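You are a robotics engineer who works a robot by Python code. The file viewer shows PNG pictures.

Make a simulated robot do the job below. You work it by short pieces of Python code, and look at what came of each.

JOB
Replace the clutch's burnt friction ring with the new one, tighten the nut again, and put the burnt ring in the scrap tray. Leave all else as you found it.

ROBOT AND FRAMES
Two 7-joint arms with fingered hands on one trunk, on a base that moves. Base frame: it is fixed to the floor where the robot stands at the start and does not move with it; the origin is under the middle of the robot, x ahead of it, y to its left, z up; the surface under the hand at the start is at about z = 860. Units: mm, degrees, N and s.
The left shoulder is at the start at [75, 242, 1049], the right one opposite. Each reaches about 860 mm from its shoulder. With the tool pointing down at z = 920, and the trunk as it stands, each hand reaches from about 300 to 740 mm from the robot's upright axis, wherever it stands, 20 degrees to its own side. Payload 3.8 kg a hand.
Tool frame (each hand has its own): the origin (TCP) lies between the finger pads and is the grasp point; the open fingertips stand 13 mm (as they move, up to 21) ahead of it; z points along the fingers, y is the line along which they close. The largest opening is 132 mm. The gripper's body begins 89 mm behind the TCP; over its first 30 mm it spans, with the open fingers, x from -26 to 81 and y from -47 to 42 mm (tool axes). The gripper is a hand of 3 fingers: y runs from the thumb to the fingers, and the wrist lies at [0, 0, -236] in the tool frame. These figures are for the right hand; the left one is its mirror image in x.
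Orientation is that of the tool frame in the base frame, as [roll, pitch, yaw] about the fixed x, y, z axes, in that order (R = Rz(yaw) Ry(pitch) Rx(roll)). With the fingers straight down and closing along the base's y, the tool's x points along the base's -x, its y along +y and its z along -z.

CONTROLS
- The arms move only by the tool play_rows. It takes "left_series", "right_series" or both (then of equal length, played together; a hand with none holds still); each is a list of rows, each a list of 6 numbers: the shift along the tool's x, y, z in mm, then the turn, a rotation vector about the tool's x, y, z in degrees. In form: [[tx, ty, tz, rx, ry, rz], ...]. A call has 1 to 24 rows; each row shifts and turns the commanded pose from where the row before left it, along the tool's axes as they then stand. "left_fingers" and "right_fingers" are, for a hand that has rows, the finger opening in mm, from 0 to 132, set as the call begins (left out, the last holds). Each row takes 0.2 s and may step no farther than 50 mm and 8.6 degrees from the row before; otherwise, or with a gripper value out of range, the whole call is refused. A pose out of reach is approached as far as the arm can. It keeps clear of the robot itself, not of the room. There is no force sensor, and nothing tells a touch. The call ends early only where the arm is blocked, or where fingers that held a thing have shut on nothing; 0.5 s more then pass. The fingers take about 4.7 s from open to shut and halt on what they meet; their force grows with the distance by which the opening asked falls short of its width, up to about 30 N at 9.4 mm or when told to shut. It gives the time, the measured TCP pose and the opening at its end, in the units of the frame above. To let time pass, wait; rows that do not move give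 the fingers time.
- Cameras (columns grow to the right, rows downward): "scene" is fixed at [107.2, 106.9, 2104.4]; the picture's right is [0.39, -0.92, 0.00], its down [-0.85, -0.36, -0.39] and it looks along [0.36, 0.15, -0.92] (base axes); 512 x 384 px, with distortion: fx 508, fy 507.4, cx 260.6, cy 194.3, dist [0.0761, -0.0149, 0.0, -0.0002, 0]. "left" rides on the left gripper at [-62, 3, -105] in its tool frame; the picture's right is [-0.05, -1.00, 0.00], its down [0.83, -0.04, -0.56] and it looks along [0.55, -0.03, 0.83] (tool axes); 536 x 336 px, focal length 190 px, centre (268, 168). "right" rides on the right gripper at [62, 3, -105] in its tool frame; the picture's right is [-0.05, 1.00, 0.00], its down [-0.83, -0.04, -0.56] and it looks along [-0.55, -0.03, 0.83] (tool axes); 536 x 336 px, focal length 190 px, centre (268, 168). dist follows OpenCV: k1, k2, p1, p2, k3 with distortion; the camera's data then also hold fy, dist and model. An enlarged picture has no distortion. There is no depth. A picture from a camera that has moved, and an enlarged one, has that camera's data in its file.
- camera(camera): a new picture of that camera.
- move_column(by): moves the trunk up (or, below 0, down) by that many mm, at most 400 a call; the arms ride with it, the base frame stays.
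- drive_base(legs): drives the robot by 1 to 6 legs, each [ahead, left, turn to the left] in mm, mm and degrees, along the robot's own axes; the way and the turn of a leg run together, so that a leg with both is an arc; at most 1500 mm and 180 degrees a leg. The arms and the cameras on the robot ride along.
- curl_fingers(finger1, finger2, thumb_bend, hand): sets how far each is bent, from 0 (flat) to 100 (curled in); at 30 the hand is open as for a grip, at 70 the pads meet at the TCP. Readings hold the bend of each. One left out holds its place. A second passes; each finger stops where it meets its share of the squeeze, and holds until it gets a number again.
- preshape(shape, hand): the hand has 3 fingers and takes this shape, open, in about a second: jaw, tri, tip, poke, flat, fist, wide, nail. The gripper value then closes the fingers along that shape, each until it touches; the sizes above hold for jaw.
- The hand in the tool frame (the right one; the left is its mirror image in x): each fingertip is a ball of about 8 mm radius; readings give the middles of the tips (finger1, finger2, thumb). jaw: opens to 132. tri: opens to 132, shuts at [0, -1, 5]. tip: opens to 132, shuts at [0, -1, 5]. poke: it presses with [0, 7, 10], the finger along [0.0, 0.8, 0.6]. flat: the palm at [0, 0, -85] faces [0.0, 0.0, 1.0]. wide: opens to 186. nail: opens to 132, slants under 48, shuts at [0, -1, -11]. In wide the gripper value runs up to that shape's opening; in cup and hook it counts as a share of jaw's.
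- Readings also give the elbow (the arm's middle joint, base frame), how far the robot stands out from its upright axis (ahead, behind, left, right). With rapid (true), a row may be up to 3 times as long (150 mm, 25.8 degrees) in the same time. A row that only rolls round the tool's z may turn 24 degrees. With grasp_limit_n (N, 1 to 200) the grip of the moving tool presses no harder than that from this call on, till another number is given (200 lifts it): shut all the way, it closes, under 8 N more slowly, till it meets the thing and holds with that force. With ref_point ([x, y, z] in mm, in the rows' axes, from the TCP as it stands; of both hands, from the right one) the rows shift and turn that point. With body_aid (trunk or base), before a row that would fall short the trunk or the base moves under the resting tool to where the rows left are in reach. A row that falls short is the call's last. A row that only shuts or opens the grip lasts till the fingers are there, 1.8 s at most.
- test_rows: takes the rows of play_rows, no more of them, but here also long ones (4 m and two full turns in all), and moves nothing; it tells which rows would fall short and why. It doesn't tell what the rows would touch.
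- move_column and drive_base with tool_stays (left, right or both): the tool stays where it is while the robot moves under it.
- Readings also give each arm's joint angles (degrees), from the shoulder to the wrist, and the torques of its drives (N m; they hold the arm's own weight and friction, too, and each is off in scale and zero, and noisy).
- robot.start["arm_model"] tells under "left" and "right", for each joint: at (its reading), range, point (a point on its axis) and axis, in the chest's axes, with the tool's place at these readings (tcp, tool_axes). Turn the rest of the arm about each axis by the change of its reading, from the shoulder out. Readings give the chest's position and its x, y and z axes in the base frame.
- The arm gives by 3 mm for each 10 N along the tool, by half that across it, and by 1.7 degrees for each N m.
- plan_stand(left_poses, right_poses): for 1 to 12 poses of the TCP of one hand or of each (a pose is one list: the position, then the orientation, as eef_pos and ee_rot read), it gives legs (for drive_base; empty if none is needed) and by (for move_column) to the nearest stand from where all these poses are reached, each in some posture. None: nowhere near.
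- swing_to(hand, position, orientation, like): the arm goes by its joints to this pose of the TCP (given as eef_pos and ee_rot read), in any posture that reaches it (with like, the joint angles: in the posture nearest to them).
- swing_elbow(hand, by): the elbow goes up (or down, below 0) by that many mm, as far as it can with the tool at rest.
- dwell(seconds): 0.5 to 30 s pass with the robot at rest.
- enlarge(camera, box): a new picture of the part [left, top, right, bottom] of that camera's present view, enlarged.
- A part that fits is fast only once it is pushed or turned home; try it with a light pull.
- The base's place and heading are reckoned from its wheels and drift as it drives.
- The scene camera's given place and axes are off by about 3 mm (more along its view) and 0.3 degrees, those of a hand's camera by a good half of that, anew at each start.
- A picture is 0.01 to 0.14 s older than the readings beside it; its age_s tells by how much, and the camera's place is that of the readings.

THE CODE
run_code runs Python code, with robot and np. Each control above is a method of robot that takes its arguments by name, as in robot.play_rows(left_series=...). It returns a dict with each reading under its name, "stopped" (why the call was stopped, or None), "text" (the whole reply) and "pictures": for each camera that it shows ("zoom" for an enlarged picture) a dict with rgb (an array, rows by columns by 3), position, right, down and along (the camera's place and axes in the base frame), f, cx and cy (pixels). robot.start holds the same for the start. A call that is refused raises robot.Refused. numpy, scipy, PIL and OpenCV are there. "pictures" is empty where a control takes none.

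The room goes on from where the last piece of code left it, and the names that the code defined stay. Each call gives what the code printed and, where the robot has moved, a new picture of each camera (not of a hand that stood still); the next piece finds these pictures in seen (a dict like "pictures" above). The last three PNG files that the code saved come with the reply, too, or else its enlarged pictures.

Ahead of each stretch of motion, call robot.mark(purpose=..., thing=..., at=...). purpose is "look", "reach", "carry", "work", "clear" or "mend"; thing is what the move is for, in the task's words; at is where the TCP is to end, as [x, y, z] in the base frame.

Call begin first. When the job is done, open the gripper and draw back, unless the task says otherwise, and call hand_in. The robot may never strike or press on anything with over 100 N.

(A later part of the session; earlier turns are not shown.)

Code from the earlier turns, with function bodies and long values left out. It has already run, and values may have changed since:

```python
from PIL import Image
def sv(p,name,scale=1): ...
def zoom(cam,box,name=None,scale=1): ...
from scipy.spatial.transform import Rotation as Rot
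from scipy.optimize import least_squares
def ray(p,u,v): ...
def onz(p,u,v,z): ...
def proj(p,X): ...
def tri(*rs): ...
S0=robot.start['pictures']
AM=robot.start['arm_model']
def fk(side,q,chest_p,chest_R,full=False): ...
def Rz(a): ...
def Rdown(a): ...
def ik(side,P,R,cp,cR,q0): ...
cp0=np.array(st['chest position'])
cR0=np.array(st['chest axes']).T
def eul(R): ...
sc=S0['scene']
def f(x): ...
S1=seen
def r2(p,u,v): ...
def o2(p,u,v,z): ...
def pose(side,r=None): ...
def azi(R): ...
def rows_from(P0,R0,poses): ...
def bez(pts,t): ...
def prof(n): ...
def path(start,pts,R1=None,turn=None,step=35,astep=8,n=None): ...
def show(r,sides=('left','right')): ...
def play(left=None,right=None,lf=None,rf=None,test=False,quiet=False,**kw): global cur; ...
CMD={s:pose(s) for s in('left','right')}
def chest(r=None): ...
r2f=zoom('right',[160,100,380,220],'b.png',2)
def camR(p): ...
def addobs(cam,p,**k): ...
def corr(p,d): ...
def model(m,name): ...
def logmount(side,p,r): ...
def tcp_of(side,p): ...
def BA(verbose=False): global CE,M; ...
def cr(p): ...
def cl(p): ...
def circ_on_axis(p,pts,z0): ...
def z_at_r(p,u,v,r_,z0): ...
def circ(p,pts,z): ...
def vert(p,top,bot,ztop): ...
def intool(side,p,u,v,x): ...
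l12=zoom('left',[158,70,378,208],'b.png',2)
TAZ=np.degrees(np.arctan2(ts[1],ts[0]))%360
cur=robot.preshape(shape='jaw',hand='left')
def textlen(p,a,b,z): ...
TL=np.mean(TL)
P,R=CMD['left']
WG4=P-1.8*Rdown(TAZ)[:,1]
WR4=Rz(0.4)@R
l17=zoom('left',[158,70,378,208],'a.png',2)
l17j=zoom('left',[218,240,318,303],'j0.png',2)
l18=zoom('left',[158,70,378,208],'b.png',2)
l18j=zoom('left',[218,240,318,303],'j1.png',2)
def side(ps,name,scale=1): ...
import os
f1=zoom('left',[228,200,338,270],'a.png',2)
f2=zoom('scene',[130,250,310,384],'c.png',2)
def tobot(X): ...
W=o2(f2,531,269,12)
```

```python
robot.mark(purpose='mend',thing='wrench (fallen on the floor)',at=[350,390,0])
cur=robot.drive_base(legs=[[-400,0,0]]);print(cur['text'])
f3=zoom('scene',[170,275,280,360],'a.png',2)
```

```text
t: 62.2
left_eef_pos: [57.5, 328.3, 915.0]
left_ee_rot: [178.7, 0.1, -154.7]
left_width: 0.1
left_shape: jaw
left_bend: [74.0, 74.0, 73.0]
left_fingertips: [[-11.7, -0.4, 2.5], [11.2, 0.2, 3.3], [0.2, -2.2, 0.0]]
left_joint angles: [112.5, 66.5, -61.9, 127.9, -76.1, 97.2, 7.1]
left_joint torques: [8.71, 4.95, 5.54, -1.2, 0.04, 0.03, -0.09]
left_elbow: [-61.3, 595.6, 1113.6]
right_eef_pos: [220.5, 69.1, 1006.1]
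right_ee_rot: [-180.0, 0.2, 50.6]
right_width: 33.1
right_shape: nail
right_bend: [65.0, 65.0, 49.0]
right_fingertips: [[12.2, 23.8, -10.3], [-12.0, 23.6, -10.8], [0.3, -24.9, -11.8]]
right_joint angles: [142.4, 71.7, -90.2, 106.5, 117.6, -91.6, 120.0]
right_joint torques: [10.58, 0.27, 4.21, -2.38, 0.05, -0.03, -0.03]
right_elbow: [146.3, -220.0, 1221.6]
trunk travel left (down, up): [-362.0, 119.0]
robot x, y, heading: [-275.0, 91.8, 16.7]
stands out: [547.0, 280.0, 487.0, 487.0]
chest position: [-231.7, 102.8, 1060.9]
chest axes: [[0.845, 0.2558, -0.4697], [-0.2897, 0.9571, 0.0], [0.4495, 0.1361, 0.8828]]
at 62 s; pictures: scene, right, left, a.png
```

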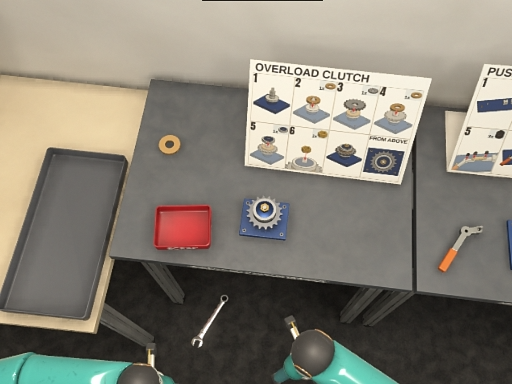

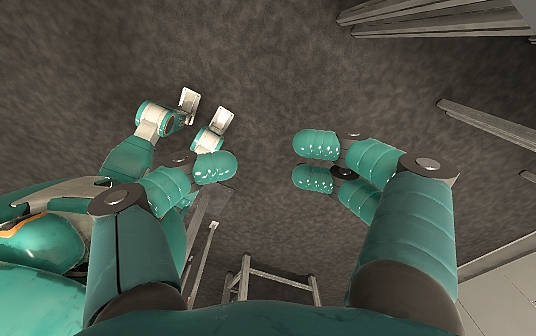

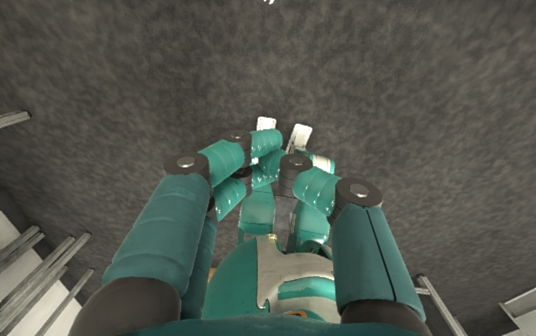

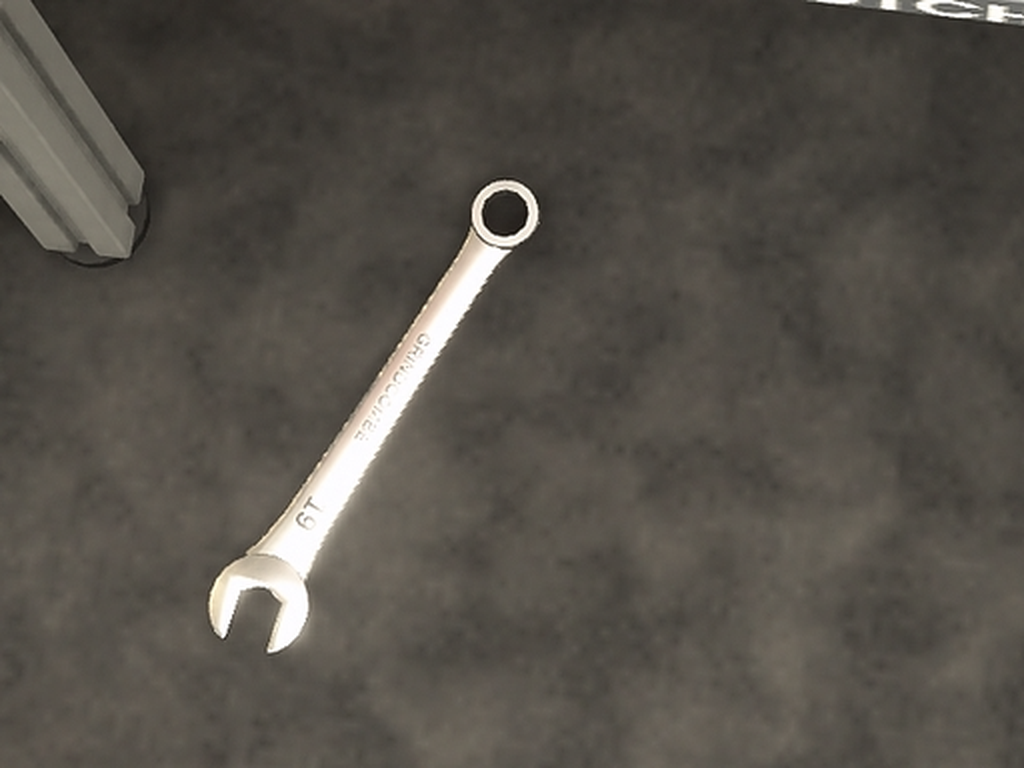

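```python
CMD={s:pose(s) for s in('left','right')}
Wr=o2(f3,505,212,12);Wj=o2(f3,255,607,7);d=(Wj-Wr)/np.linalg.norm(Wj-Wr);FAZ=np.degrees(np.arctan2(d[1],d[0]))%360
FC=Wr+d*101;print(Wr,Wj,np.linalg.norm(Wj-Wr),FAZ,FC,tobot(FC))
for n_,X in dict(ltable=onz(sc,97,333,860),ltable2=onz(sc,0,322,860),lleg=onz(sc,150,343,0),tcorner=onz(sc,110,257,861),leg=o2(f3,100,245,0)).items(): print(n_,X,tobot(X))
print(robot.plan_stand(left_poses=[[FC[0],FC[1],-4]+eul(Rdown(FAZ)),[FC[0],FC[1],100]+eul(Rdown(FAZ))])['text'])
def Rhor(a):  # right hand, wrench (tool -x) pointing at azimuth a, fingers below
    x=-Rz(a)[:,0];y=np.array([0,0,-1.]);return np.stack([x,y,np.cross(x,y)],1)
def bestik(side,P,R,cp,cR,seeds):
    rg=np.array(AM[side]['range']);out=[]
    for sd in seeds:
        q,e=ik(side,np.array(P,float),R,cp,cR,np.array(sd,float));out.append((e>0.5,-np.minimum(q-rg[:,0],rg[:,1]-q).min(),e,q))
    out.sort(key=lambda t:t[:3]);return out[0][3],out[0][2]
NUT=np.array([527,286,946.])
for bx,by,h in [(50,170,0),(60,170,-10)]:
    cp=np.array([bx,by,0])+Rz(h)@cp0;cR=Rz(h)@cR0;print('stand',bx,by,h)
    for a in (90,100,122,160):
        P=NUT-150*Rz(a)[:,0]
        q,e=bestik('right',P,Rhor(a),cp,cR,[[60,45,-30,110,60,-30,60],[90,60,-50,120,100,30,-30],[90,60,-50,120,-80,-30,100],[90,60,-50,120,0,30,0]]);print(a,q,round(e,1),fk('right',q,cp,cR,True)[2][3])
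    for n_,P,a in [('wr',[685,500,857],177),('ring',[622,615,875],196),('tray',[420,465,885],204),('nut',[527,286,950],180),('nutup',[527,286,1010],180),('park',[600,400,875],180)]:
        q,e=ik('left',np.array(P,float),Rdown(a),cp,cR,np.array([115,45,-65,70,-90,97,-40.]));print(n_,q,round(e,1))
```

```text
[442.4  410.56  12.  ] [243.21 440.18   7.  ] 201.44139618071114 171.54318277472555 [342.53 425.41   9.49] [687.35 142.09   9.49]
ltable [117.25 529.92 860.  ] [501.6  306.93 860.  ]
ltable2 [ 54.23 751.34 860.  ] [504.87 537.11 860.  ]
lleg [170.19 610.08   0.  ] [575.35 368.49   0.  ]
tcorner [289.95 594.57 861.  ] [685.6  319.22 861.  ]
leg [359.26 574.85   0.  ] [746.31 280.42   0.  ]
legs: [[375.0, -75.0, 0.0]]
by: -300.0
stand 50 170 0
90 [ 28.21  -7.23 -39.37 136.2  122.34  60.15  26.74] 0.0 [128.86   1.19 733.8 ]
100 [ 38.55   8.92 -35.23 138.11 141.47  64.96  31.94] 0.0 [202.22 -78.96 735.31]
122 [ 89.8   61.6  -78.26 131.97 -24.81 -60.72 -80.41] 0.0 [ 390.47 -260.21  999.26]
160 [ 78.34  47.02 -47.6   92.76 -46.99  16.71 -66.64] 0.0 [ 393.1  -213.86  924.31]
wr [104.33  64.88 -65.66  65.51 -89.99  93.69 -68.55] 0.0
ring [ 99.15  83.56 -65.18  75.18 -84.24  92.21 -58.14] 0.0
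tray [105.16 102.14 -68.93 135.27 -76.13  84.23  -7.41] 0.0
nut [115.68  59.47 -61.48 105.87 -78.35 102.13 -15.44] 0.0
nutup [122.16  59.02 -59.72 100.85 -73.33 107.55 -16.44] 0.0
park [104.42  68.6  -63.81  95.15 -86.6   95.11 -39.12] 0.0
stand 60 170 -10
90 [ 31.53  -8.82 -45.28 130.76 125.28  59.31  27.41] 0.0 [124.12   0.86 737.7 ]
100 [ 42.61   4.59 -41.07 132.17 144.05  62.03  31.31] 0.0 [187.3  -73.93 740.1 ]
122 [ 83.34  46.81 -67.24 124.88 -19.72 -51.47 -95.34] 0.0 [ 344.56 -258.84  935.88]
160 [ 85.67  34.15 -52.31  83.3  -45.    21.41 -70.73] 0.0 [ 374.88 -196.8   923.52]
wr [ 96.91  85.53 -65.96  81.28 -83.6   89.02 -63.49] 0.0
ring [ 98.1  104.36 -75.57  86.88 -75.44  83.69 -57.83] 0.0
tray [109.58 122.91 -78.01 143.94 -74.28  80.22 -10.32] 0.0
nut [112.6   75.99 -60.26 117.85 -73.72  99.62  -9.66] 0.0
nutup [119.58  75.2  -58.36 112.65 -68.02 106.08 -10.23] 0.0
park [100.41  87.93 -65.46 107.82 -81.49  89.41 -35.4 ] 0.0
at 62 s; pictures: scene
```

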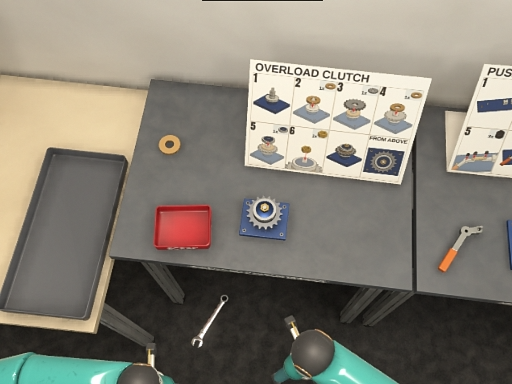

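```python
cur=robot.move_column(by=-360);print(cur['text'])
CMD={s:pose(s) for s in('left','right')}
cp,cR=chest();print(tobot(cp),np.degrees(np.arccos(cR[2,2])))
for s in('left','right'): print(s,np.array([tobot(x) for x in fk(s,cur[s+'_joint angles'],cp,cR,True)[2]]))
```

```text
t: 67.8
left_eef_pos: [58.3, 327.9, 555.3]
left_ee_rot: [178.7, 0.1, -154.7]
left_width: 0.4
left_shape: jaw
left_bend: [72.0, 72.0, 68.0]
left_fingertips: [[-12.6, 3.9, 4.9], [12.5, 2.9, 5.3], [0.1, -9.3, 2.1]]
left_joint angles: [116.0, 59.5, -38.4, 143.4, -71.9, 114.2, 30.1]
left_joint torques: [7.97, 5.98, 4.09, -1.0, 0.01, 0.02, -0.09]
left_elbow: [52.4, 594.5, 668.9]
right_eef_pos: [220.0, 69.9, 646.8]
right_ee_rot: [-180.0, 0.2, 50.6]
right_width: 33.1
right_shape: nail
right_bend: [65.0, 65.0, 49.0]
right_fingertips: [[12.2, 23.8, -10.3], [-12.0, 23.6, -10.8], [0.3, -24.9, -11.8]]
right_joint angles: [135.0, 74.2, -49.2, 123.9, 115.2, -110.7, 143.0]
right_joint torques: [9.49, 2.33, 4.22, -1.93, 0.09, -0.01, 0.07]
right_elbow: [260.8, -203.5, 762.0]
trunk travel left (down, up): [-2.0, 479.0]
robot x, y, heading: [-275.1, 91.8, 16.7]
stands out: [547.0, 294.0, 464.0, 507.0]
chest position: [-147.6, 127.7, 711.1]
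chest axes: [[0.6454, 0.1954, -0.7385], [-0.2897, 0.9571, 0.0], [0.7068, 0.214, 0.6743]]
[132.44  -2.25 711.1 ] 47.60018524921024
left [[145.5  171.68 696.33]
 [178.43 232.12 701.7 ]
 [257.95 285.31 687.38]
 [459.79 388.53 667.43]
 [455.63 299.9  712.93]
 [388.31 126.22 792.05]
 [388.34 127.39 737.08]]
right [[ 146.35 -176.12  696.33]
 [ 180.8  -234.71  708.06]
 [ 249.97 -301.08  720.74]
 [ 427.7  -436.13  765.51]
 [ 459.06 -353.1   810.89]
 [ 469.32 -164.15  882.52]
 [ 469.22 -164.11  827.54]]
at 68 s; pictures: scene, right, left
```

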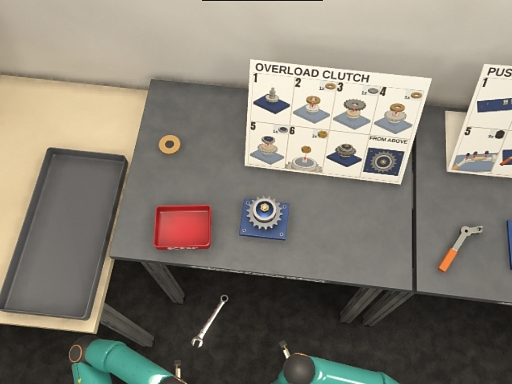

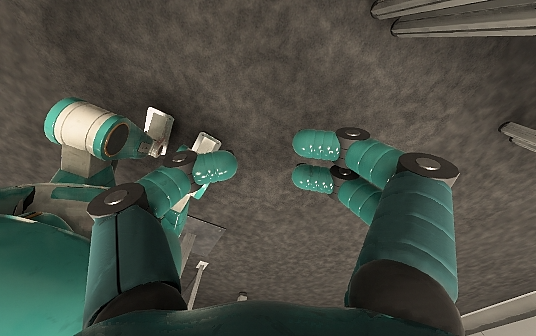

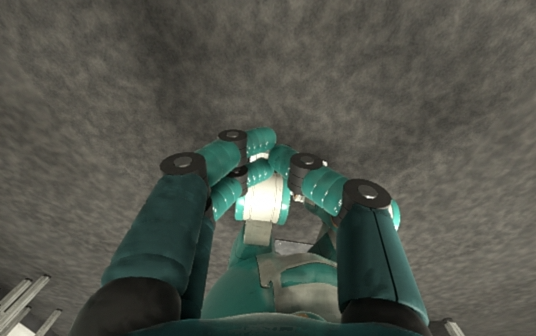

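```python
def fromb(X,pos=None):
    x,y,h=pos or cur['robot x, y, heading'];return Rz(h)@np.array(X,float)+[x,y,0]
H=cur['robot x, y, heading'][2]
print('left knee',tobot(onz(seen['left'],262,195,330)),'right knee',tobot(tri(ray(seen['right'],82,130),ray(seen['left'],368,205))[0]),tobot(onz(seen['right'],82,130,330)))
print('right leg',tobot(onz(sc,346,319,0)),tobot(onz(sc,369,323,0)))
Rp=Rhor(155+H);Pp=fromb([420,60,420])
q1,e=ik('right',Pp,Rp,cp,cR,np.array([85,55,-65,100,-30,20,-75.]));print(q1,e)
for sd in ([100,40,-70,100,120,-40,100],[100,40,-70,100,-60,40,-60]):
    print(ik('right',Pp,Rp,cp,cR,np.array(sd,float)),ik('right',fromb([486,268,405]),Rp,cp,cR,np.array(sd,float)))
q0=np.array(cur['right_joint angles'])
q2,e=ik('right',Pp,Rp,cp,cR,np.array([100,40,-70,100,120,-40,100.]))
for qq in (q1,q2):
  for s in np.linspace(0,1,7):
    p,R,pts,_=fk('right',q0+(qq-q0)*s,cp,cR,True);print(tobot(p),tobot(pts[5]),tobot(pts[3]))
  print()
pl=path(CMD['left'],[fromb([420,260,200])],Rdown(FAZ))
play(pl,test=True);
```

```text
left knee [156.56 101.43 330.  ] right knee [330.54  18.13 525.38] [147.16 153.78 330.  ]
right leg [ 752.71 -401.77    0.  ] [ 747.57 -494.18    0.  ]
[ 50.45  49.92 -53.68 128.24 -59.83 -10.64 -94.5 ] 0.002355611828608856
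(array([ 53.95,  52.04, -57.91, 128.39, 113.44,  14.25,  93.83]), np.float64(0.0022500142455553237)) (array([ 79.88,  20.13, -69.48,  94.85, 126.78,  21.75,  86.88]), np.float64(0.0030511107201757967))
(array([  33.37,   31.66,  -31.79,  127.42, -110.25,   17.22,  -55.25]), np.float64(0.007498346650588414)) (array([ 83.31,  21.34, -73.51,  94.9 , -55.46, -25.08, -87.09]), np.float64(0.0037145222946606406))
[ 468.71 -163.97  646.17] [ 469.32 -164.15  882.52] [ 427.7  -436.13  765.51]
[ 559.49 -109.95  568.73] [ 498.21 -151.53  793.18] [ 438.45 -431.01  705.34]
[624.25 -68.67 512.29] [ 503.37 -145.33  700.36] [ 432.14 -429.49  640.55]
[645.35 -32.62 477.85] [ 485.09 -144.22  611.  ] [ 407.39 -430.87  576.49]
[614.66   1.8  458.53] [ 445.65 -146.52  531.35] [ 364.47 -434.    518.74]
[535.17  33.78 443.04] [ 388.94 -150.42  466.49] [ 305.37 -437.44  472.54]
[420.  60. 420.] [ 320.06 -154.18  419.94] [ 233.63 -439.53  442.32]

[ 468.71 -163.97  646.17] [ 469.32 -164.15  882.52] [ 427.7  -436.13  765.51]
[445.1  -83.05 573.82] [ 498.17 -151.8   793.63] [ 437.81 -431.83  707.97]
[414.43 -11.53 528.17] [ 503.48 -145.7   701.16] [ 432.36 -430.89  646.26]
[393.74  44.65 504.02] [ 485.44 -144.57  611.92] [ 410.14 -432.67  585.05]
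[391.92  78.9  487.63] [ 446.17 -146.78  532.14] [ 371.29 -436.23  529.16]
[405.65  85.18 463.09] [ 389.38 -150.56  466.97] [ 317.36 -440.3   483.22]
[420.  60. 420.] [ 320.05 -154.17  420.06] [ 251.22 -443.47  451.22]

left hand would fall short: row 2, 3, 4, 5, 6, 7, 8, 9, 10, 11, 12, 13 (row 2: joint 4, 6 at its end (1 is at the shoulder); short by 29.0 mm and 3.0 degrees; another posture of the arm reaches the last pose; with body_aid the robot looks for a place from which the rows are in reach)
left fingertips at the last pose, as now bent (base frame): [[65.0, 464.0, 195.0], [41.0, 467.0, 195.0], [51.0, 453.0, 198.0]]
at 68 s; pictures: scene
```

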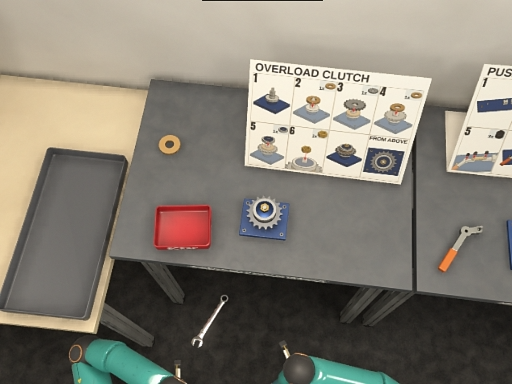

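```python
pl=path(CMD['left'],[fromb([520,160,540]),fromb([490,220,380]),fromb([420,260,200])],Rdown(FAZ),step=38)
t=play(pl,test=True)
if 'fall short' not in t['text']:
    cur=robot.preshape(shape='nail',hand='left')
    play(pl,lf=30,grasp_limit_n=200)
    cur=robot.swing_to(hand='right',position=Pp.tolist(),orientation=eul(Rp),like=q2.tolist());CMD['right']=(Pp,Rp);show(cur)
    print(tobot(cur['left_elbow']),tobot(cur['right_elbow']),cur['stands out'])
```

```text
every row is in reach
left fingertips at the last pose, as now bent (base frame): [[65.0, 464.0, 195.0], [41.0, 467.0, 195.0], [51.0, 453.0, 198.0]]
t 72.6 stopped None
left [ 52.  461.2 201.2] az 171.5 err [-0.47 -0.33  1.2 ] [ 0.11  0.08 -0.04] w 31.2 bend [66.0, 65.0, 50.0] tips [[-12.4, 23.0, -11.5], [12.5, 22.7, -11.3], [-0.1, -24.5, -12.1]]
   q [74.2, 76.7, -69.8, 120.7, -130.0, 64.5, -42.7] tau [5.23, 13.4, 4.23, 2.11, 0.06, 0.04, -0.13] elbow [-117.7, 665.6, 583.5]
t 76.2 stopped None
left [ 52.  461.2 201.2] az 171.5 err [-0.47 -0.33  1.2 ] [ 0.11  0.08 -0.04] w 31.2 bend [66.0, 65.0, 50.0] tips [[-12.4, 23.0, -11.5], [12.5, 22.7, -11.3], [-0.1, -24.5, -12.1]]
   q [74.2, 76.8, -69.8, 120.8, -129.9, 64.6, -42.7] tau [5.31, 12.62, 4.16, 2.08, 0.04, 0.02, -0.03] elbow [-113.5, 664.4, 579.6]
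right [110.3 270.6 420.6] az -8.4 err [0.36 0.64 0.6 ] [-0.1   0.01 -0.1 ] w 33.1 bend [65.0, 65.0, 49.0] tips [[12.2, 23.8, -10.3], [-12.0, 23.6, -10.8], [0.3, -24.9, -11.8]]
   q [55.0, 52.6, -59.1, 128.4, 112.6, 15.4, 95.1] tau [4.08, 3.75, 2.57, 5.53, -0.05, 0.02, -0.07] elbow [95.7, -258.9, 454.4]
[319.33 502.01 579.6 ] [ 254.38 -442.46  454.4 ] [504.0, 294.0, 573.0, 510.0]
at 76 s; pictures: scene, right, left
```

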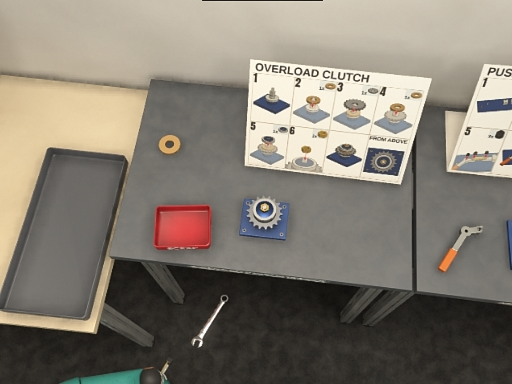

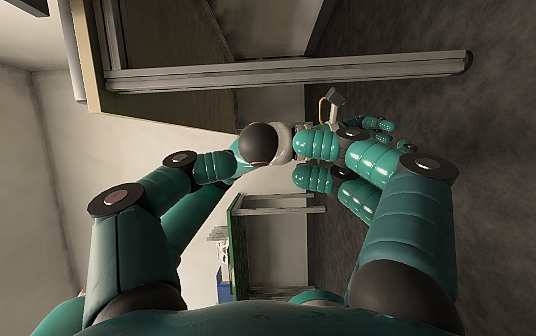

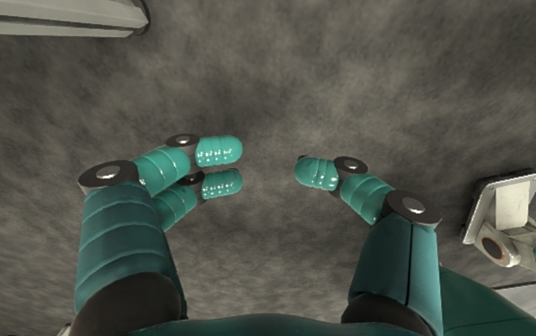

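```python
X,e=tri(ray(cl(seen['left']),130,12),ray(cr(seen['right']),464,62));print(X,e,tobot(X),tobot(onz(cl(seen['left']),130,12,15)),tobot(onz(cr(seen['right']),464,62,15)))
LEG1=X.copy();LEG2=np.array([359,575,0.])
o,d=ray(cr(seen['right']),105,80);print('leg top',tobot(tri((o,d),(X,np.array([0,0,1.])))[0]))
o,d=ray(cr(seen['right']),124,55);print('frame underside',tobot(tri((o,d),(X,np.array([0,0,1.])))[0]))
print('corner',tobot(onz(cr(seen['right']),90,112,860)))
x0,y0,_=cur['robot x, y, heading']
for dx,dy in [(200,-233),(200,-290),(230,-320)]:
    sh=Rz(H)@np.array([dx,dy,0.]);q=np.array(cur['left_joint angles']);print(dx,dy,'elbow now',np.linalg.norm((np.array(cur['left_elbow'])+sh-LEG1)[:2]))
    for P in ([FC[0],FC[1],80],[FC[0],FC[1],-5],[FC[0],FC[1],150],fromb([440,290,400])+sh):
        q,e=ik('left',np.array(P),Rdown(FAZ),cp+sh,cR,q);el=fk('left',q,cp+sh,cR,True)[2][3];print(q,round(e,1),el,np.linalg.norm((el-LEG1)[:2]))
```

```text
[164.03 633.1   -9.75] [0.41, 0.41] [576.15 392.28  -9.75] [568.08 379.97  15.  ] [568.04 366.03  15.  ]
leg top [576.51 392.17 790.74]
frame underside [597.65 382.9  725.1 ]
corner [512.1  414.55 860.  ]
200 -233 elbow now 135.74008563857706
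[  70.95   68.69  -70.28   80.62 -115.25   43.98  -75.58] 0.0 [150.03 477.49 539.32] 156.24455849307978
[  69.94   53.49  -70.43   55.42 -109.54   36.97  -89.7 ] 0.0 [169.14 423.84 475.11] 209.32292842011125
[  71.18   78.45  -66.43   95.1  -114.65   50.05  -71.24] 0.0 [134.32 502.15 586.94] 134.27927793326072
[ 86.23 100.91 -53.23 137.87 -97.99  74.16 -50.56] 0.0 [108.56 522.24 721.54] 123.96356044596365
200 -290 elbow now 189.01696142069324
[  67.37   71.01  -66.43   74.4  -107.     41.33  -88.62] 0.0 [150.37 429.95 545.57] 203.61378997324147
[  67.39   53.86  -64.64   46.61  -99.94   36.59 -106.71] 0.0 [175.14 371.63 473.38] 261.71332393227465
[  65.91   81.32  -61.47   89.25 -107.58   46.91  -83.23] 0.0 [131.25 453.63 596.22] 182.438341116058
[ 81.71 100.27 -48.07 137.68 -97.99  75.2  -50.73] 0.0 [123.35 468.1  716.36] 169.93849209423894
230 -320 elbow now 211.9767107318265
[  63.32   74.81  -66.83   76.18 -104.79   36.99  -90.96] 0.0 [167.17 419.55 558.64] 213.57757674303411
[  63.43   57.54  -64.74   49.31  -96.97   33.61 -109.36] 0.0 [189.21 365.92 481.25] 268.3687960762583
[  61.17   85.62  -61.69   90.85 -105.52   41.67  -85.6 ] 0.0 [149.01 440.27 613.97] 193.415130187825
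[ 80.7  100.1  -46.91 137.64 -97.99  75.45 -50.77] 0.0 [160.32 448.09 715.09] 185.04771078462423
at 76 s; pictures: none, as the robot has not moved
```

```python
cur=robot.drive_base(legs=[[200,-280,0]]);print(cur['stopped'],cur['robot x, y, heading'])
cur=robot.preshape(shape='jaw',hand='right');print(cur['robot x, y, heading'])
CMD={s:pose(s) for s in('left','right')}
Ff=np.array([FC[0]-8,FC[1]+12,60.])
pl=path(CMD['left'],[[Ff[0]-10,Ff[1]-20,140],Ff],Rdown(FAZ)@Rot.from_euler('x',-2.5,degrees=True).as_matrix(),step=25)
t=play(pl,test=True)
if 'fall short' not in t['text']:
    play(pl,[CMD['right']],rf=24)
    f4=zoom('left',[118,0,418,250],'a.png',2);print(tcp_of('left',f4)[0])
```

```text
None [3.1, -119.9, 17.7]
[3.3, -120.0, 17.7]
every row is in reach
left fingertips at the last pose, as now bent (base frame): [[349.0, 457.0, 72.0], [325.0, 461.0, 72.0], [330.0, 413.0, 71.0]]
t 83.2 stopped None
left [332.4 435.5  59.8] az 171.4 err [-2.13 -1.91 -0.2 ] [-0.18  0.13 -0.14] w 31.1 bend [66.0, 65.0, 50.0] tips [[-12.4, 23.0, -11.5], [12.5, 22.7, -11.3], [-0.1, -24.5, -12.1]]
   q [70.3, 69.0, -73.8, 71.4, -109.2, 37.2, -85.0] tau [4.81, 16.5, 3.12, 0.05, -0.05, -0.02, -0.01] elbow [156.7, 433.0, 537.3]
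right [383.2  59.3 420. ] az -7.9 err [ 0.1 -0.1  0. ] [-0.01 -0.1   0.  ] w 24.0 bend [63.0, 63.0, 62.0] tips [[11.3, 19.3, 6.1], [-11.4, 19.9, 5.6], [0.0, -21.2, 4.1]]
   q [55.1, 52.7, -59.2, 128.5, 112.7, 15.4, 95.1] tau [2.92, 2.95, 2.12, 5.43, -0.2, 0.0, 0.07] elbow [375.1, -470.2, 450.5]
[333.28 435.24  59.46]
at 83 s; pictures: scene, right, left, a.png
```

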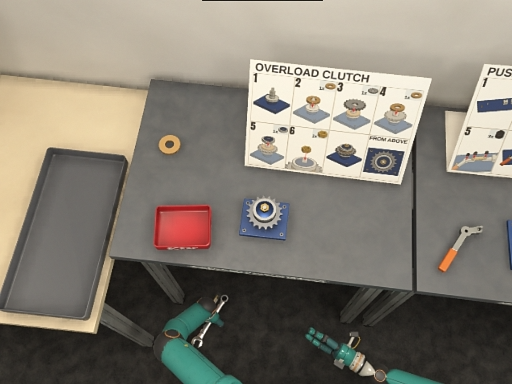

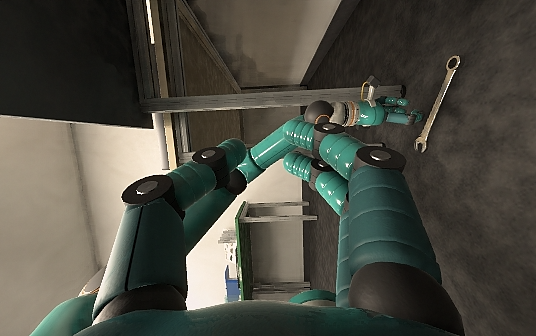

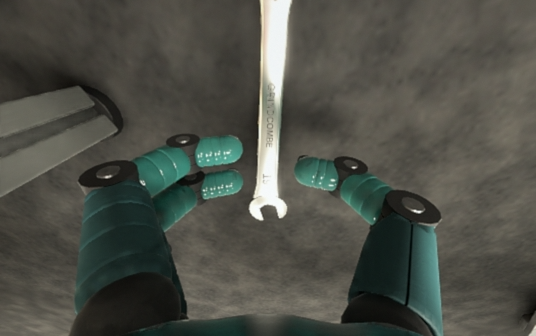

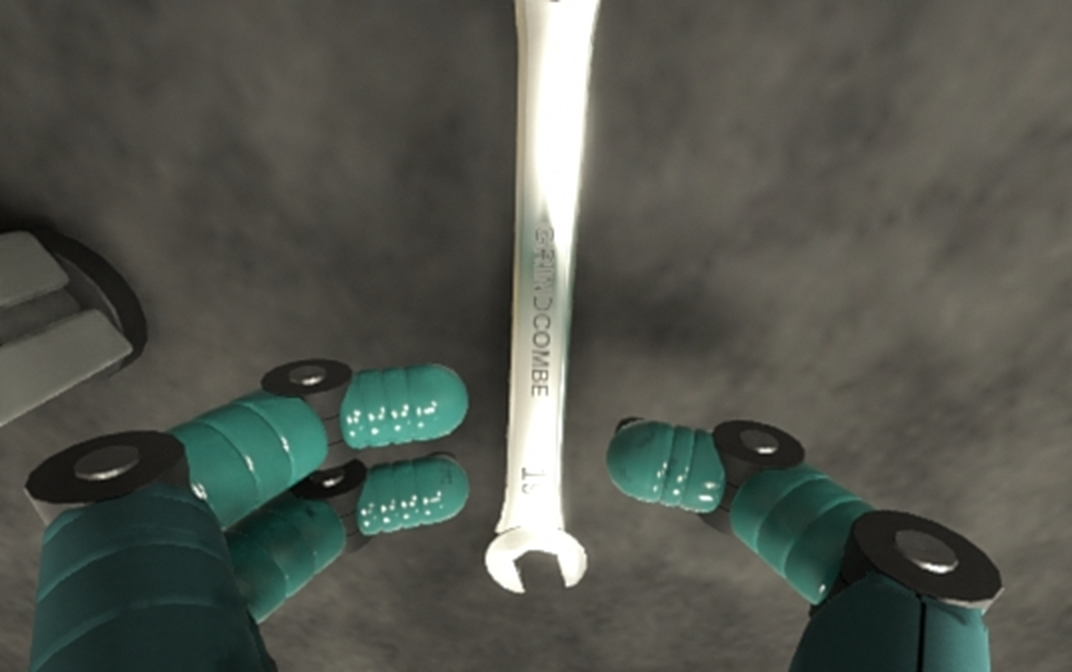

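```python
P,R=tcp_of('left',l12);Eoff=(R.T@(o2(cl(l12),547,582,868.4)-P))[0];print('Eoff',Eoff)
print('text z',least_squares(lambda z:textlen(f4,(545,227),(540,397),z[0])-TL,[7]).x[0])
p=cl(f4)
A=[(o2(p,*a,4.5)+o2(p,*b,4.5))/2 for a,b in [((517,80),(590,80)),((508,420),(564,420))]]
E=o2(p,540,397,6.7);d=A[1]-A[0];d/=np.linalg.norm(d);FAZ=np.degrees(np.arctan2(d[1],d[0]));g=A[0]+d*((E-A[0])@d-Eoff);print(A,E,FAZ,g)
meas=(tcp_of('left',f4)[0]+pose('left')[0])/2
CMD['left']=(meas*.8+CMD['left'][0]*.2,CMD['left'][1])
FG=np.array([g[0],g[1],-6.0])+0.8*Rdown(FAZ)[:,1];FR=Rdown(FAZ)@Rot.from_euler('x',-2.5,degrees=True).as_matrix()
play(path(CMD['left'],[FG+[0,0,35],FG+[0,0,12]],FR,n=5))
f5=zoom('left',[158,70,378,208],'a.png',2);print(tcp_of('left',f5)[0])
```

```text
Eoff 15.914402941056037
text z 6.265786576154734
[array([402.63, 426.91,   4.5 ]), array([303.39, 441.51,   4.5 ])] [313.79 438.91   6.7 ] 171.62906321169532 [329.68 437.64   4.5 ]
t 84.6 stopped None
left [330.4 438.    6. ] az 171.4 err [ 0.6  -0.43  0.  ] [-0.18  0.13 -0.23] w 31.1 bend [66.0, 65.0, 50.0] tips [[-12.4, 23.0, -11.5], [12.5, 22.7, -11.3], [-0.1, -24.5, -12.1]]
   q [69.4, 58.6, -73.2, 54.1, -102.7, 33.5, -96.8] tau [4.99, 16.2, 2.52, -0.09, -0.04, -0.05, 0.0] elbow [170.8, 398.5, 490.2]
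[331.47 439.3    4.4 ]
at 85 s; pictures: scene, left, a.png
```

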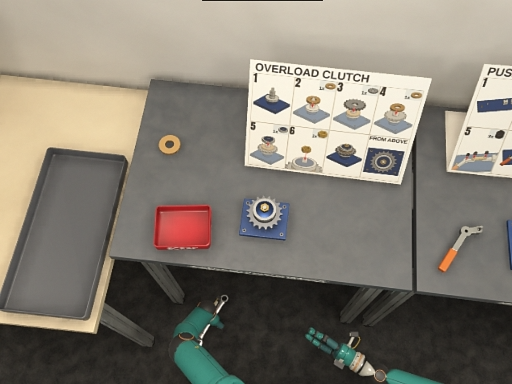

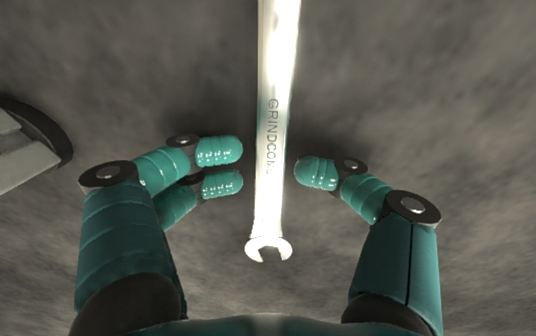

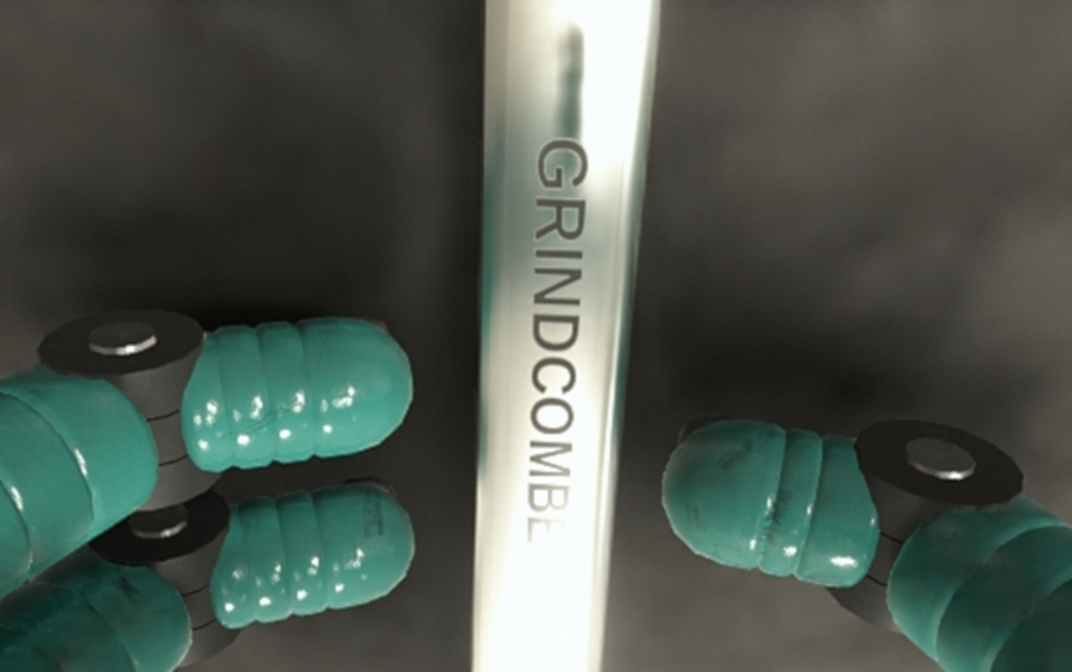

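```python
play(path(CMD['left'],[FG],n=3))
f6=zoom('left',[158,70,378,208]);print(tcp_of('left',f6)[0])
P,R=CMD['left']
play([(P+[0,0,-.5],R)]*2,lf=0,grasp_limit_n=8)
f7=zoom('left',[158,70,378,208],'a.png',2)
if not cur['stopped'] and cur['left_width']>13:
    play([(P+[0,0,z],R) for z in (3,8,16,24)])
f8=zoom('left',[158,70,378,208],'b.png',2)
f9=zoom('right',[350,45,530,160],'c.png',2)
```

```text
t 85.6 stopped None
left [331.8 439.5  -4.3] az 171.5 err [2.   1.07 1.7 ] [-0.38  0.16 -0.13] w 31.6 bend [66.0, 65.0, 49.0] tips [[-12.4, 23.0, -11.5], [12.5, 22.7, -11.3], [-0.1, -23.5, -12.7]]
   q [69.3, 56.2, -72.5, 49.8, -100.5, 33.1, -100.6] tau [4.82, 14.69, 2.27, -0.47, -0.06, -0.33, -0.1] elbow [174.4, 387.0, 480.6]
[331.83 439.09  -3.21]
t 87.2 stopped None
left [332.2 438.3  -3.9] az 171.4 err [ 2.4  -0.13  2.6 ] [-0.58  0.19 -0.23] w 15.4 bend [72.0, 72.0, 52.0] tips [[-11.6, 12.9, -11.4], [11.7, 12.5, -11.3], [-0.7, -18.5, -12.7]]
   q [69.3, 56.1, -72.5, 49.7, -100.4, 33.0, -100.6] tau [4.67, 16.16, 1.67, -0.86, -0.22, -0.15, 0.02] elbow [172.4, 388.3, 485.6]
t 88.5 stopped None
left [331.2 438.5  20.4] az 171.4 err [1.4  0.07 2.4 ] [-0.08  0.11 -0.23] w 11.0 bend [73.0, 73.0, 53.0] tips [[-11.9, 12.0, -9.8], [11.7, 11.5, -10.4], [0.0, -18.7, -11.9]]
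   q [69.5, 61.6, -73.5, 59.1, -105.0, 34.2, -92.9] tau [5.72, 15.99, 3.22, -0.3, 0.08, 0.09, -0.12] elbow [167.3, 407.3, 502.9]
at 88 s; pictures: scene, left, a.png, b.png, c.png
```

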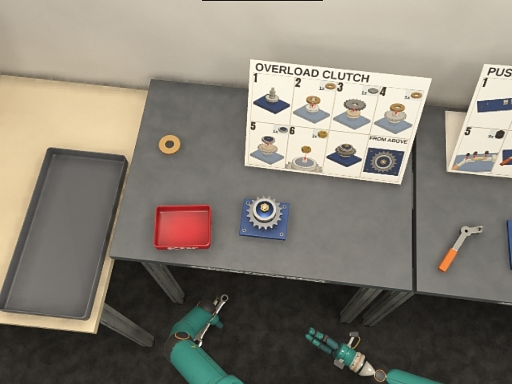

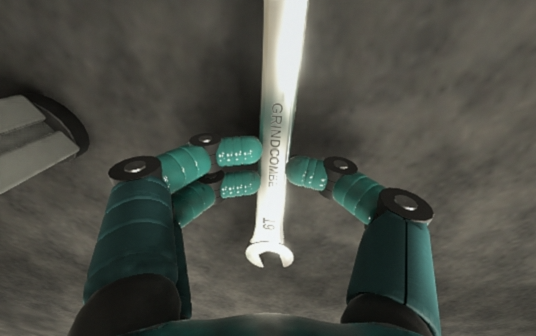

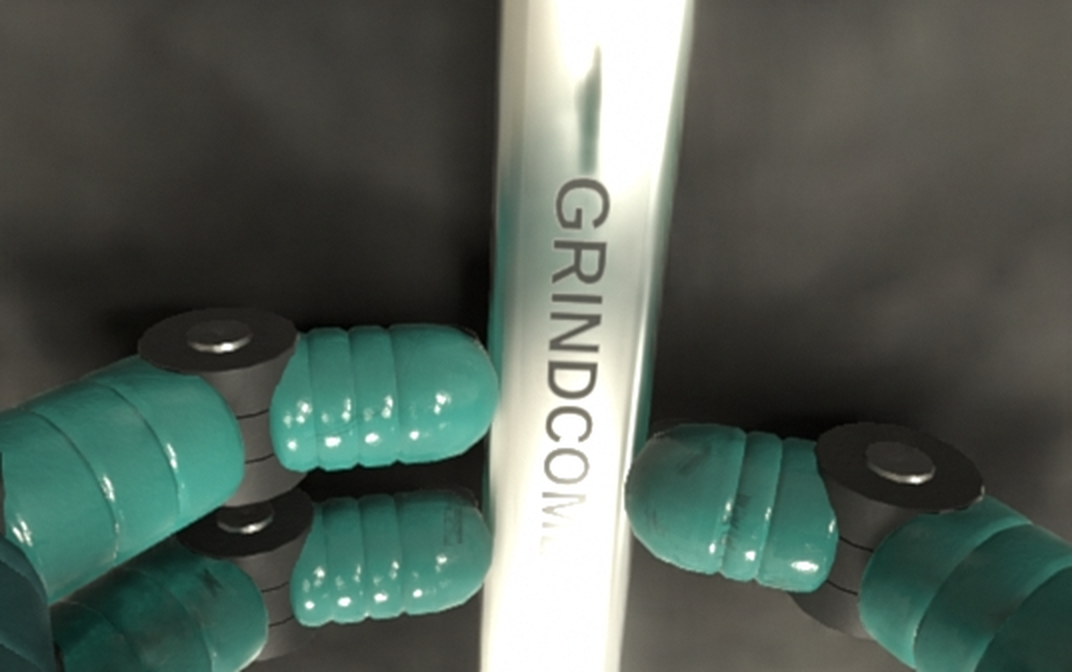

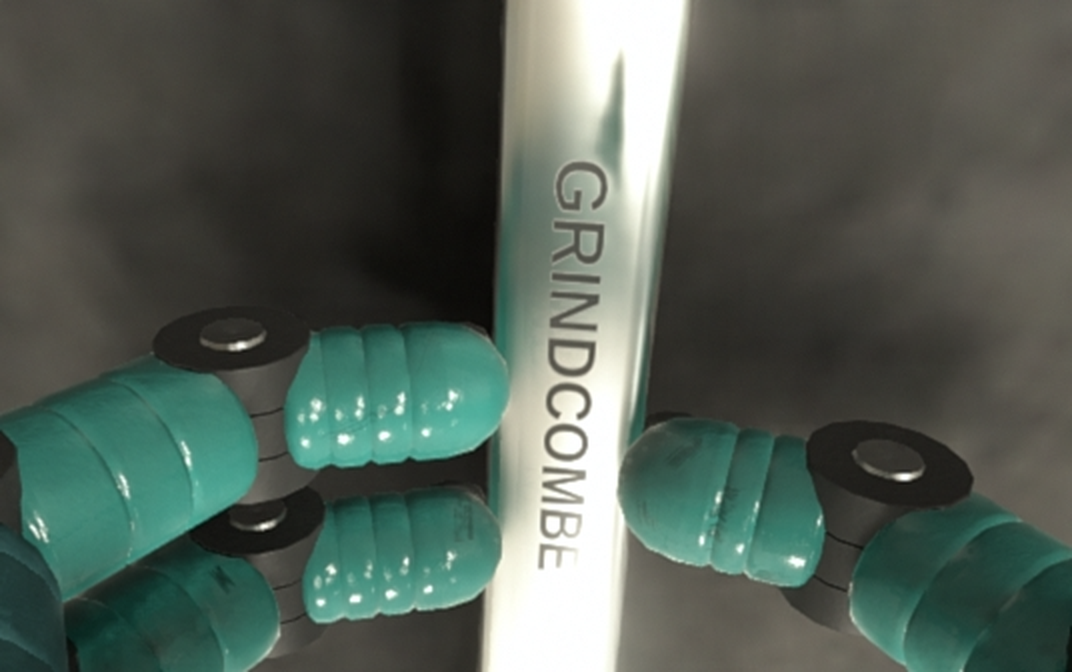

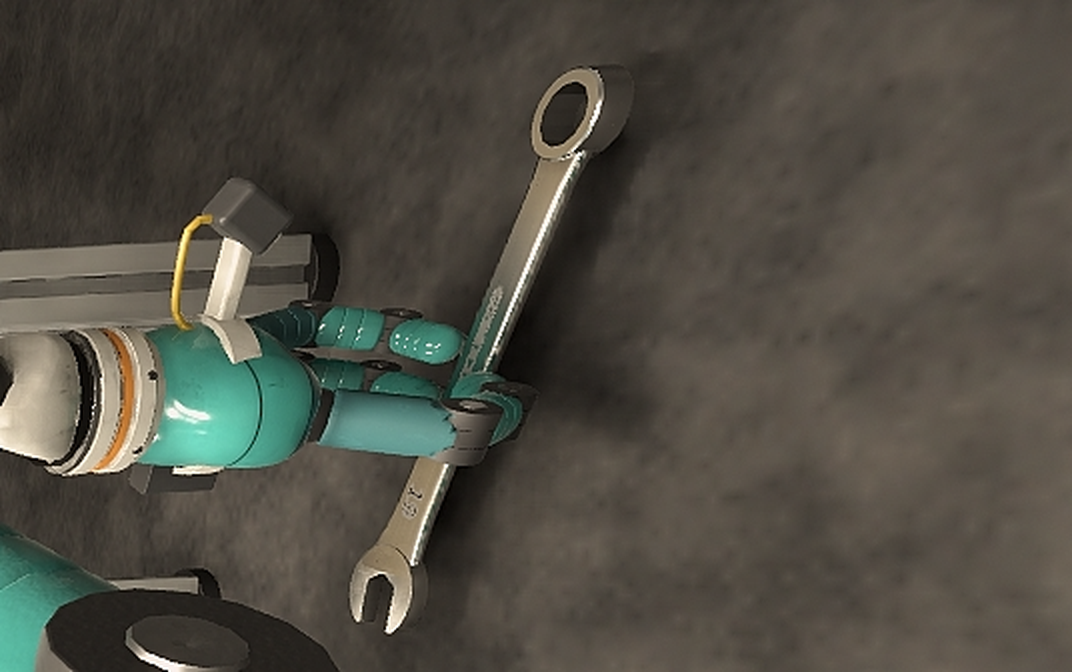

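```python
H=cur['robot x, y, heading'][2]
HP=fromb([450,260,350]);RL=CMD['left'][1];RH=Rhor(171.5)
shank=HP+RL@np.array([-53,-3.4,-2.6])
RG=shank-RH@np.array([0,-0.7,4.5])
n=13
ss=(1-np.cos(np.pi*np.arange(1,n+1)/n))/2
pl=[(CMD['left'][0]+(HP-CMD['left'][0])*s,RL) for s in ss]
pr=path(CMD['right'],[RG-36*RH[:,2]],RH,n=n)
t=play(pl+[pl[-1]],pr+[(RG,RH)],test=True)
if 'fall short' not in t['text']:
    play(pl,pr)
    h1=zoom('right',[118,40,418,300],'a.png',2)
    h2=zoom('left',[118,0,418,200],'b.png',2)
```

```text
every row is in reach
left fingertips at the last pose, as now bent (base frame): [[367.0, 276.0, 361.0], [343.0, 279.0, 361.0], [350.0, 247.0, 361.0]]
right fingertips at the last pose, as now bent (base frame): [[417.0, 252.0, 332.0], [393.0, 256.0, 332.0], [405.0, 253.0, 373.0]]
t 92.1 stopped None
left [353.6 265.  351. ] az 171.4 err [0.65 0.49 1.  ] [-0.18  0.13 -0.23] w 11.0 bend [72.0, 72.0, 54.0] tips [[-11.9, 12.0, -9.8], [11.7, 11.5, -10.4], [0.2, -18.1, -12.0]]
   q [88.4, 89.4, -61.3, 133.8, -109.4, 77.2, -44.8] tau [5.81, 12.64, 5.19, 1.12, -0.02, 0.01, -0.04] elbow [160.7, 469.3, 671.4]
right [399.4 211.6 351.1] az -8.4 err [ 0.51 -1.66 -0.65] [ 0.08 -0.11  0.1 ] w 24.0 bend [63.0, 63.0, 62.0] tips [[11.3, 19.3, 6.1], [-11.4, 19.9, 5.6], [0.0, -21.2, 4.1]]
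   q [61.1, 21.8, -54.4, 95.1, 94.3, 4.5, 104.9] tau [6.1, -0.08, 1.67, 5.38, -0.03, 0.17, -0.03] elbow [335.1, -316.9, 386.4]
at 92 s; pictures: scene, right, left, a.png, b.png
```

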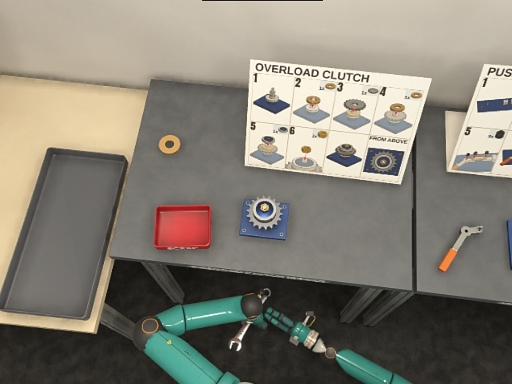

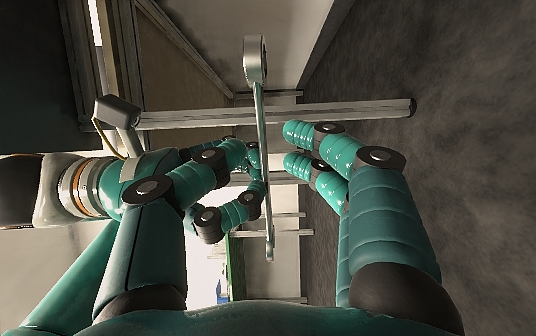

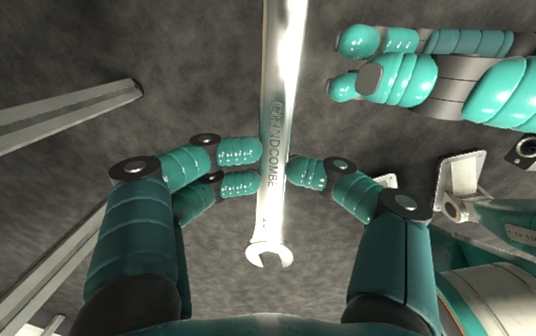

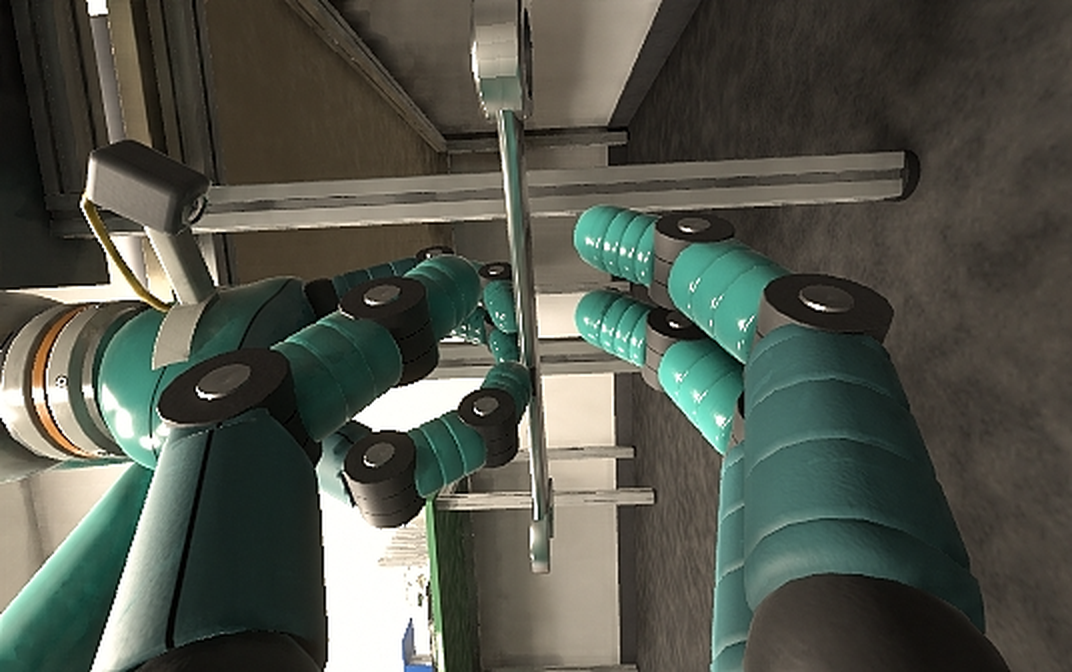

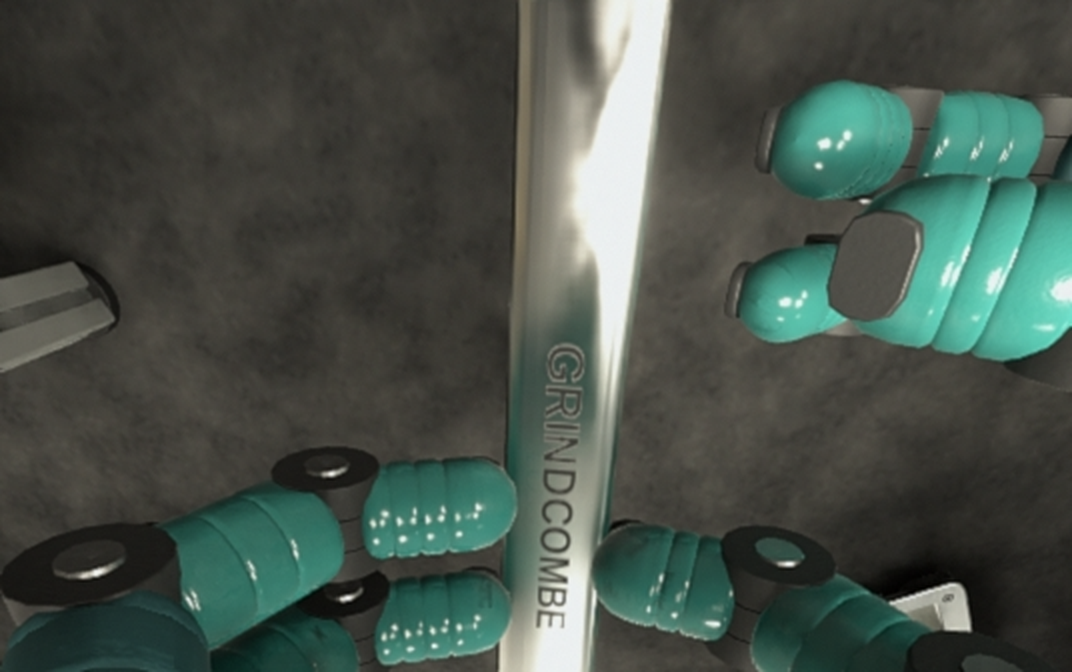

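```python
PR,RR=tcp_of('right',h1);PL,RLm=tcp_of('left',h2)
def intoolz(side,p,u,v,z):
    P,R=tcp_of(side,p);o,d=r2(corr(p,CE[side]),u,v);o=R.T@(o-P);d=R.T@d;return o+d*(z-o[2])/d[2]
for a,b in [((499,130),(524,130)),((509,240),(532,240)),((531,480),(547,480))]:
    A=intoolz('right',h1,*a,35);B=intoolz('right',h1,*b,35);print((A+B)/2,B[1]-A[1])
print('tips inner y',intoolz('right',h1,574,238,5),intoolz('right',h1,576,318,5),intoolz('right',h1,481,283,4))
zt=least_squares(lambda z:textlen(h2,(567,343),(551,628),z[0])-TL,[355]).x[0];print('zt',zt,PL,PR)
p=cl(h2)
A=[(o2(p,*a,zt-2.7)+o2(p,*b,zt-2.7))/2 for a,b in [((519,0),(671,0)),((510,300),(631,300))]]
f1_=o2(p,838,139,PR[2]-19.6);f2_=o2(p,789,293,PR[2]-19.6)
for X in A+[f1_,f2_]: print(RR.T@(X-PR))
```

```text
[31.09 -3.69 35.  ] 6.759958425342776
[-0.87 -3.33 35.  ] 7.053494547588092
[-112.69   -2.54   35.  ] 6.937384698770736
tips inner y [11.99 11.22  5.  ] [-10.88  11.66   5.  ] [  1.36 -12.35   4.  ]
zt 356.594503896385 [354.1  264.06 349.11] [400.25 212.73 351.47]
[24.22 -2.38 40.79]
[-9.55 -2.42 41.21]
[12.09 19.62  0.61]
[-10.76  19.59   2.26]
at 92 s; pictures: none, as the robot has not moved
```

```python
P,R=CMD['right']
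play(right=path(CMD['right'],[P+R@np.array([0,-2.6,15]),P+R@np.array([0,-2.6,37.5])],n=4),rf=16)
h3=zoom('left',[168,0,388,138],'a.png',2)
h4=zoom('right',[168,60,368,220],'b.png',2)
```

```text
t 93.5 stopped None
right [403.9 250.1 354.1] az -8.4 err [-0.53 -0.25 -0.25] [ 0.08 -0.11  0.1 ] w 15.4 bend [66.0, 66.0, 65.0] tips [[12.3, 14.9, 5.4], [-11.6, 15.4, 4.7], [0.2, -17.3, 3.7]]
   q [65.4, 16.8, -54.8, 88.7, 96.5, 4.7, 103.2] tau [6.34, -2.11, 2.0, 5.51, -0.14, 0.02, -0.03] elbow [344.4, -278.9, 386.6]
at 93 s; pictures: scene, right, a.png, b.png
```

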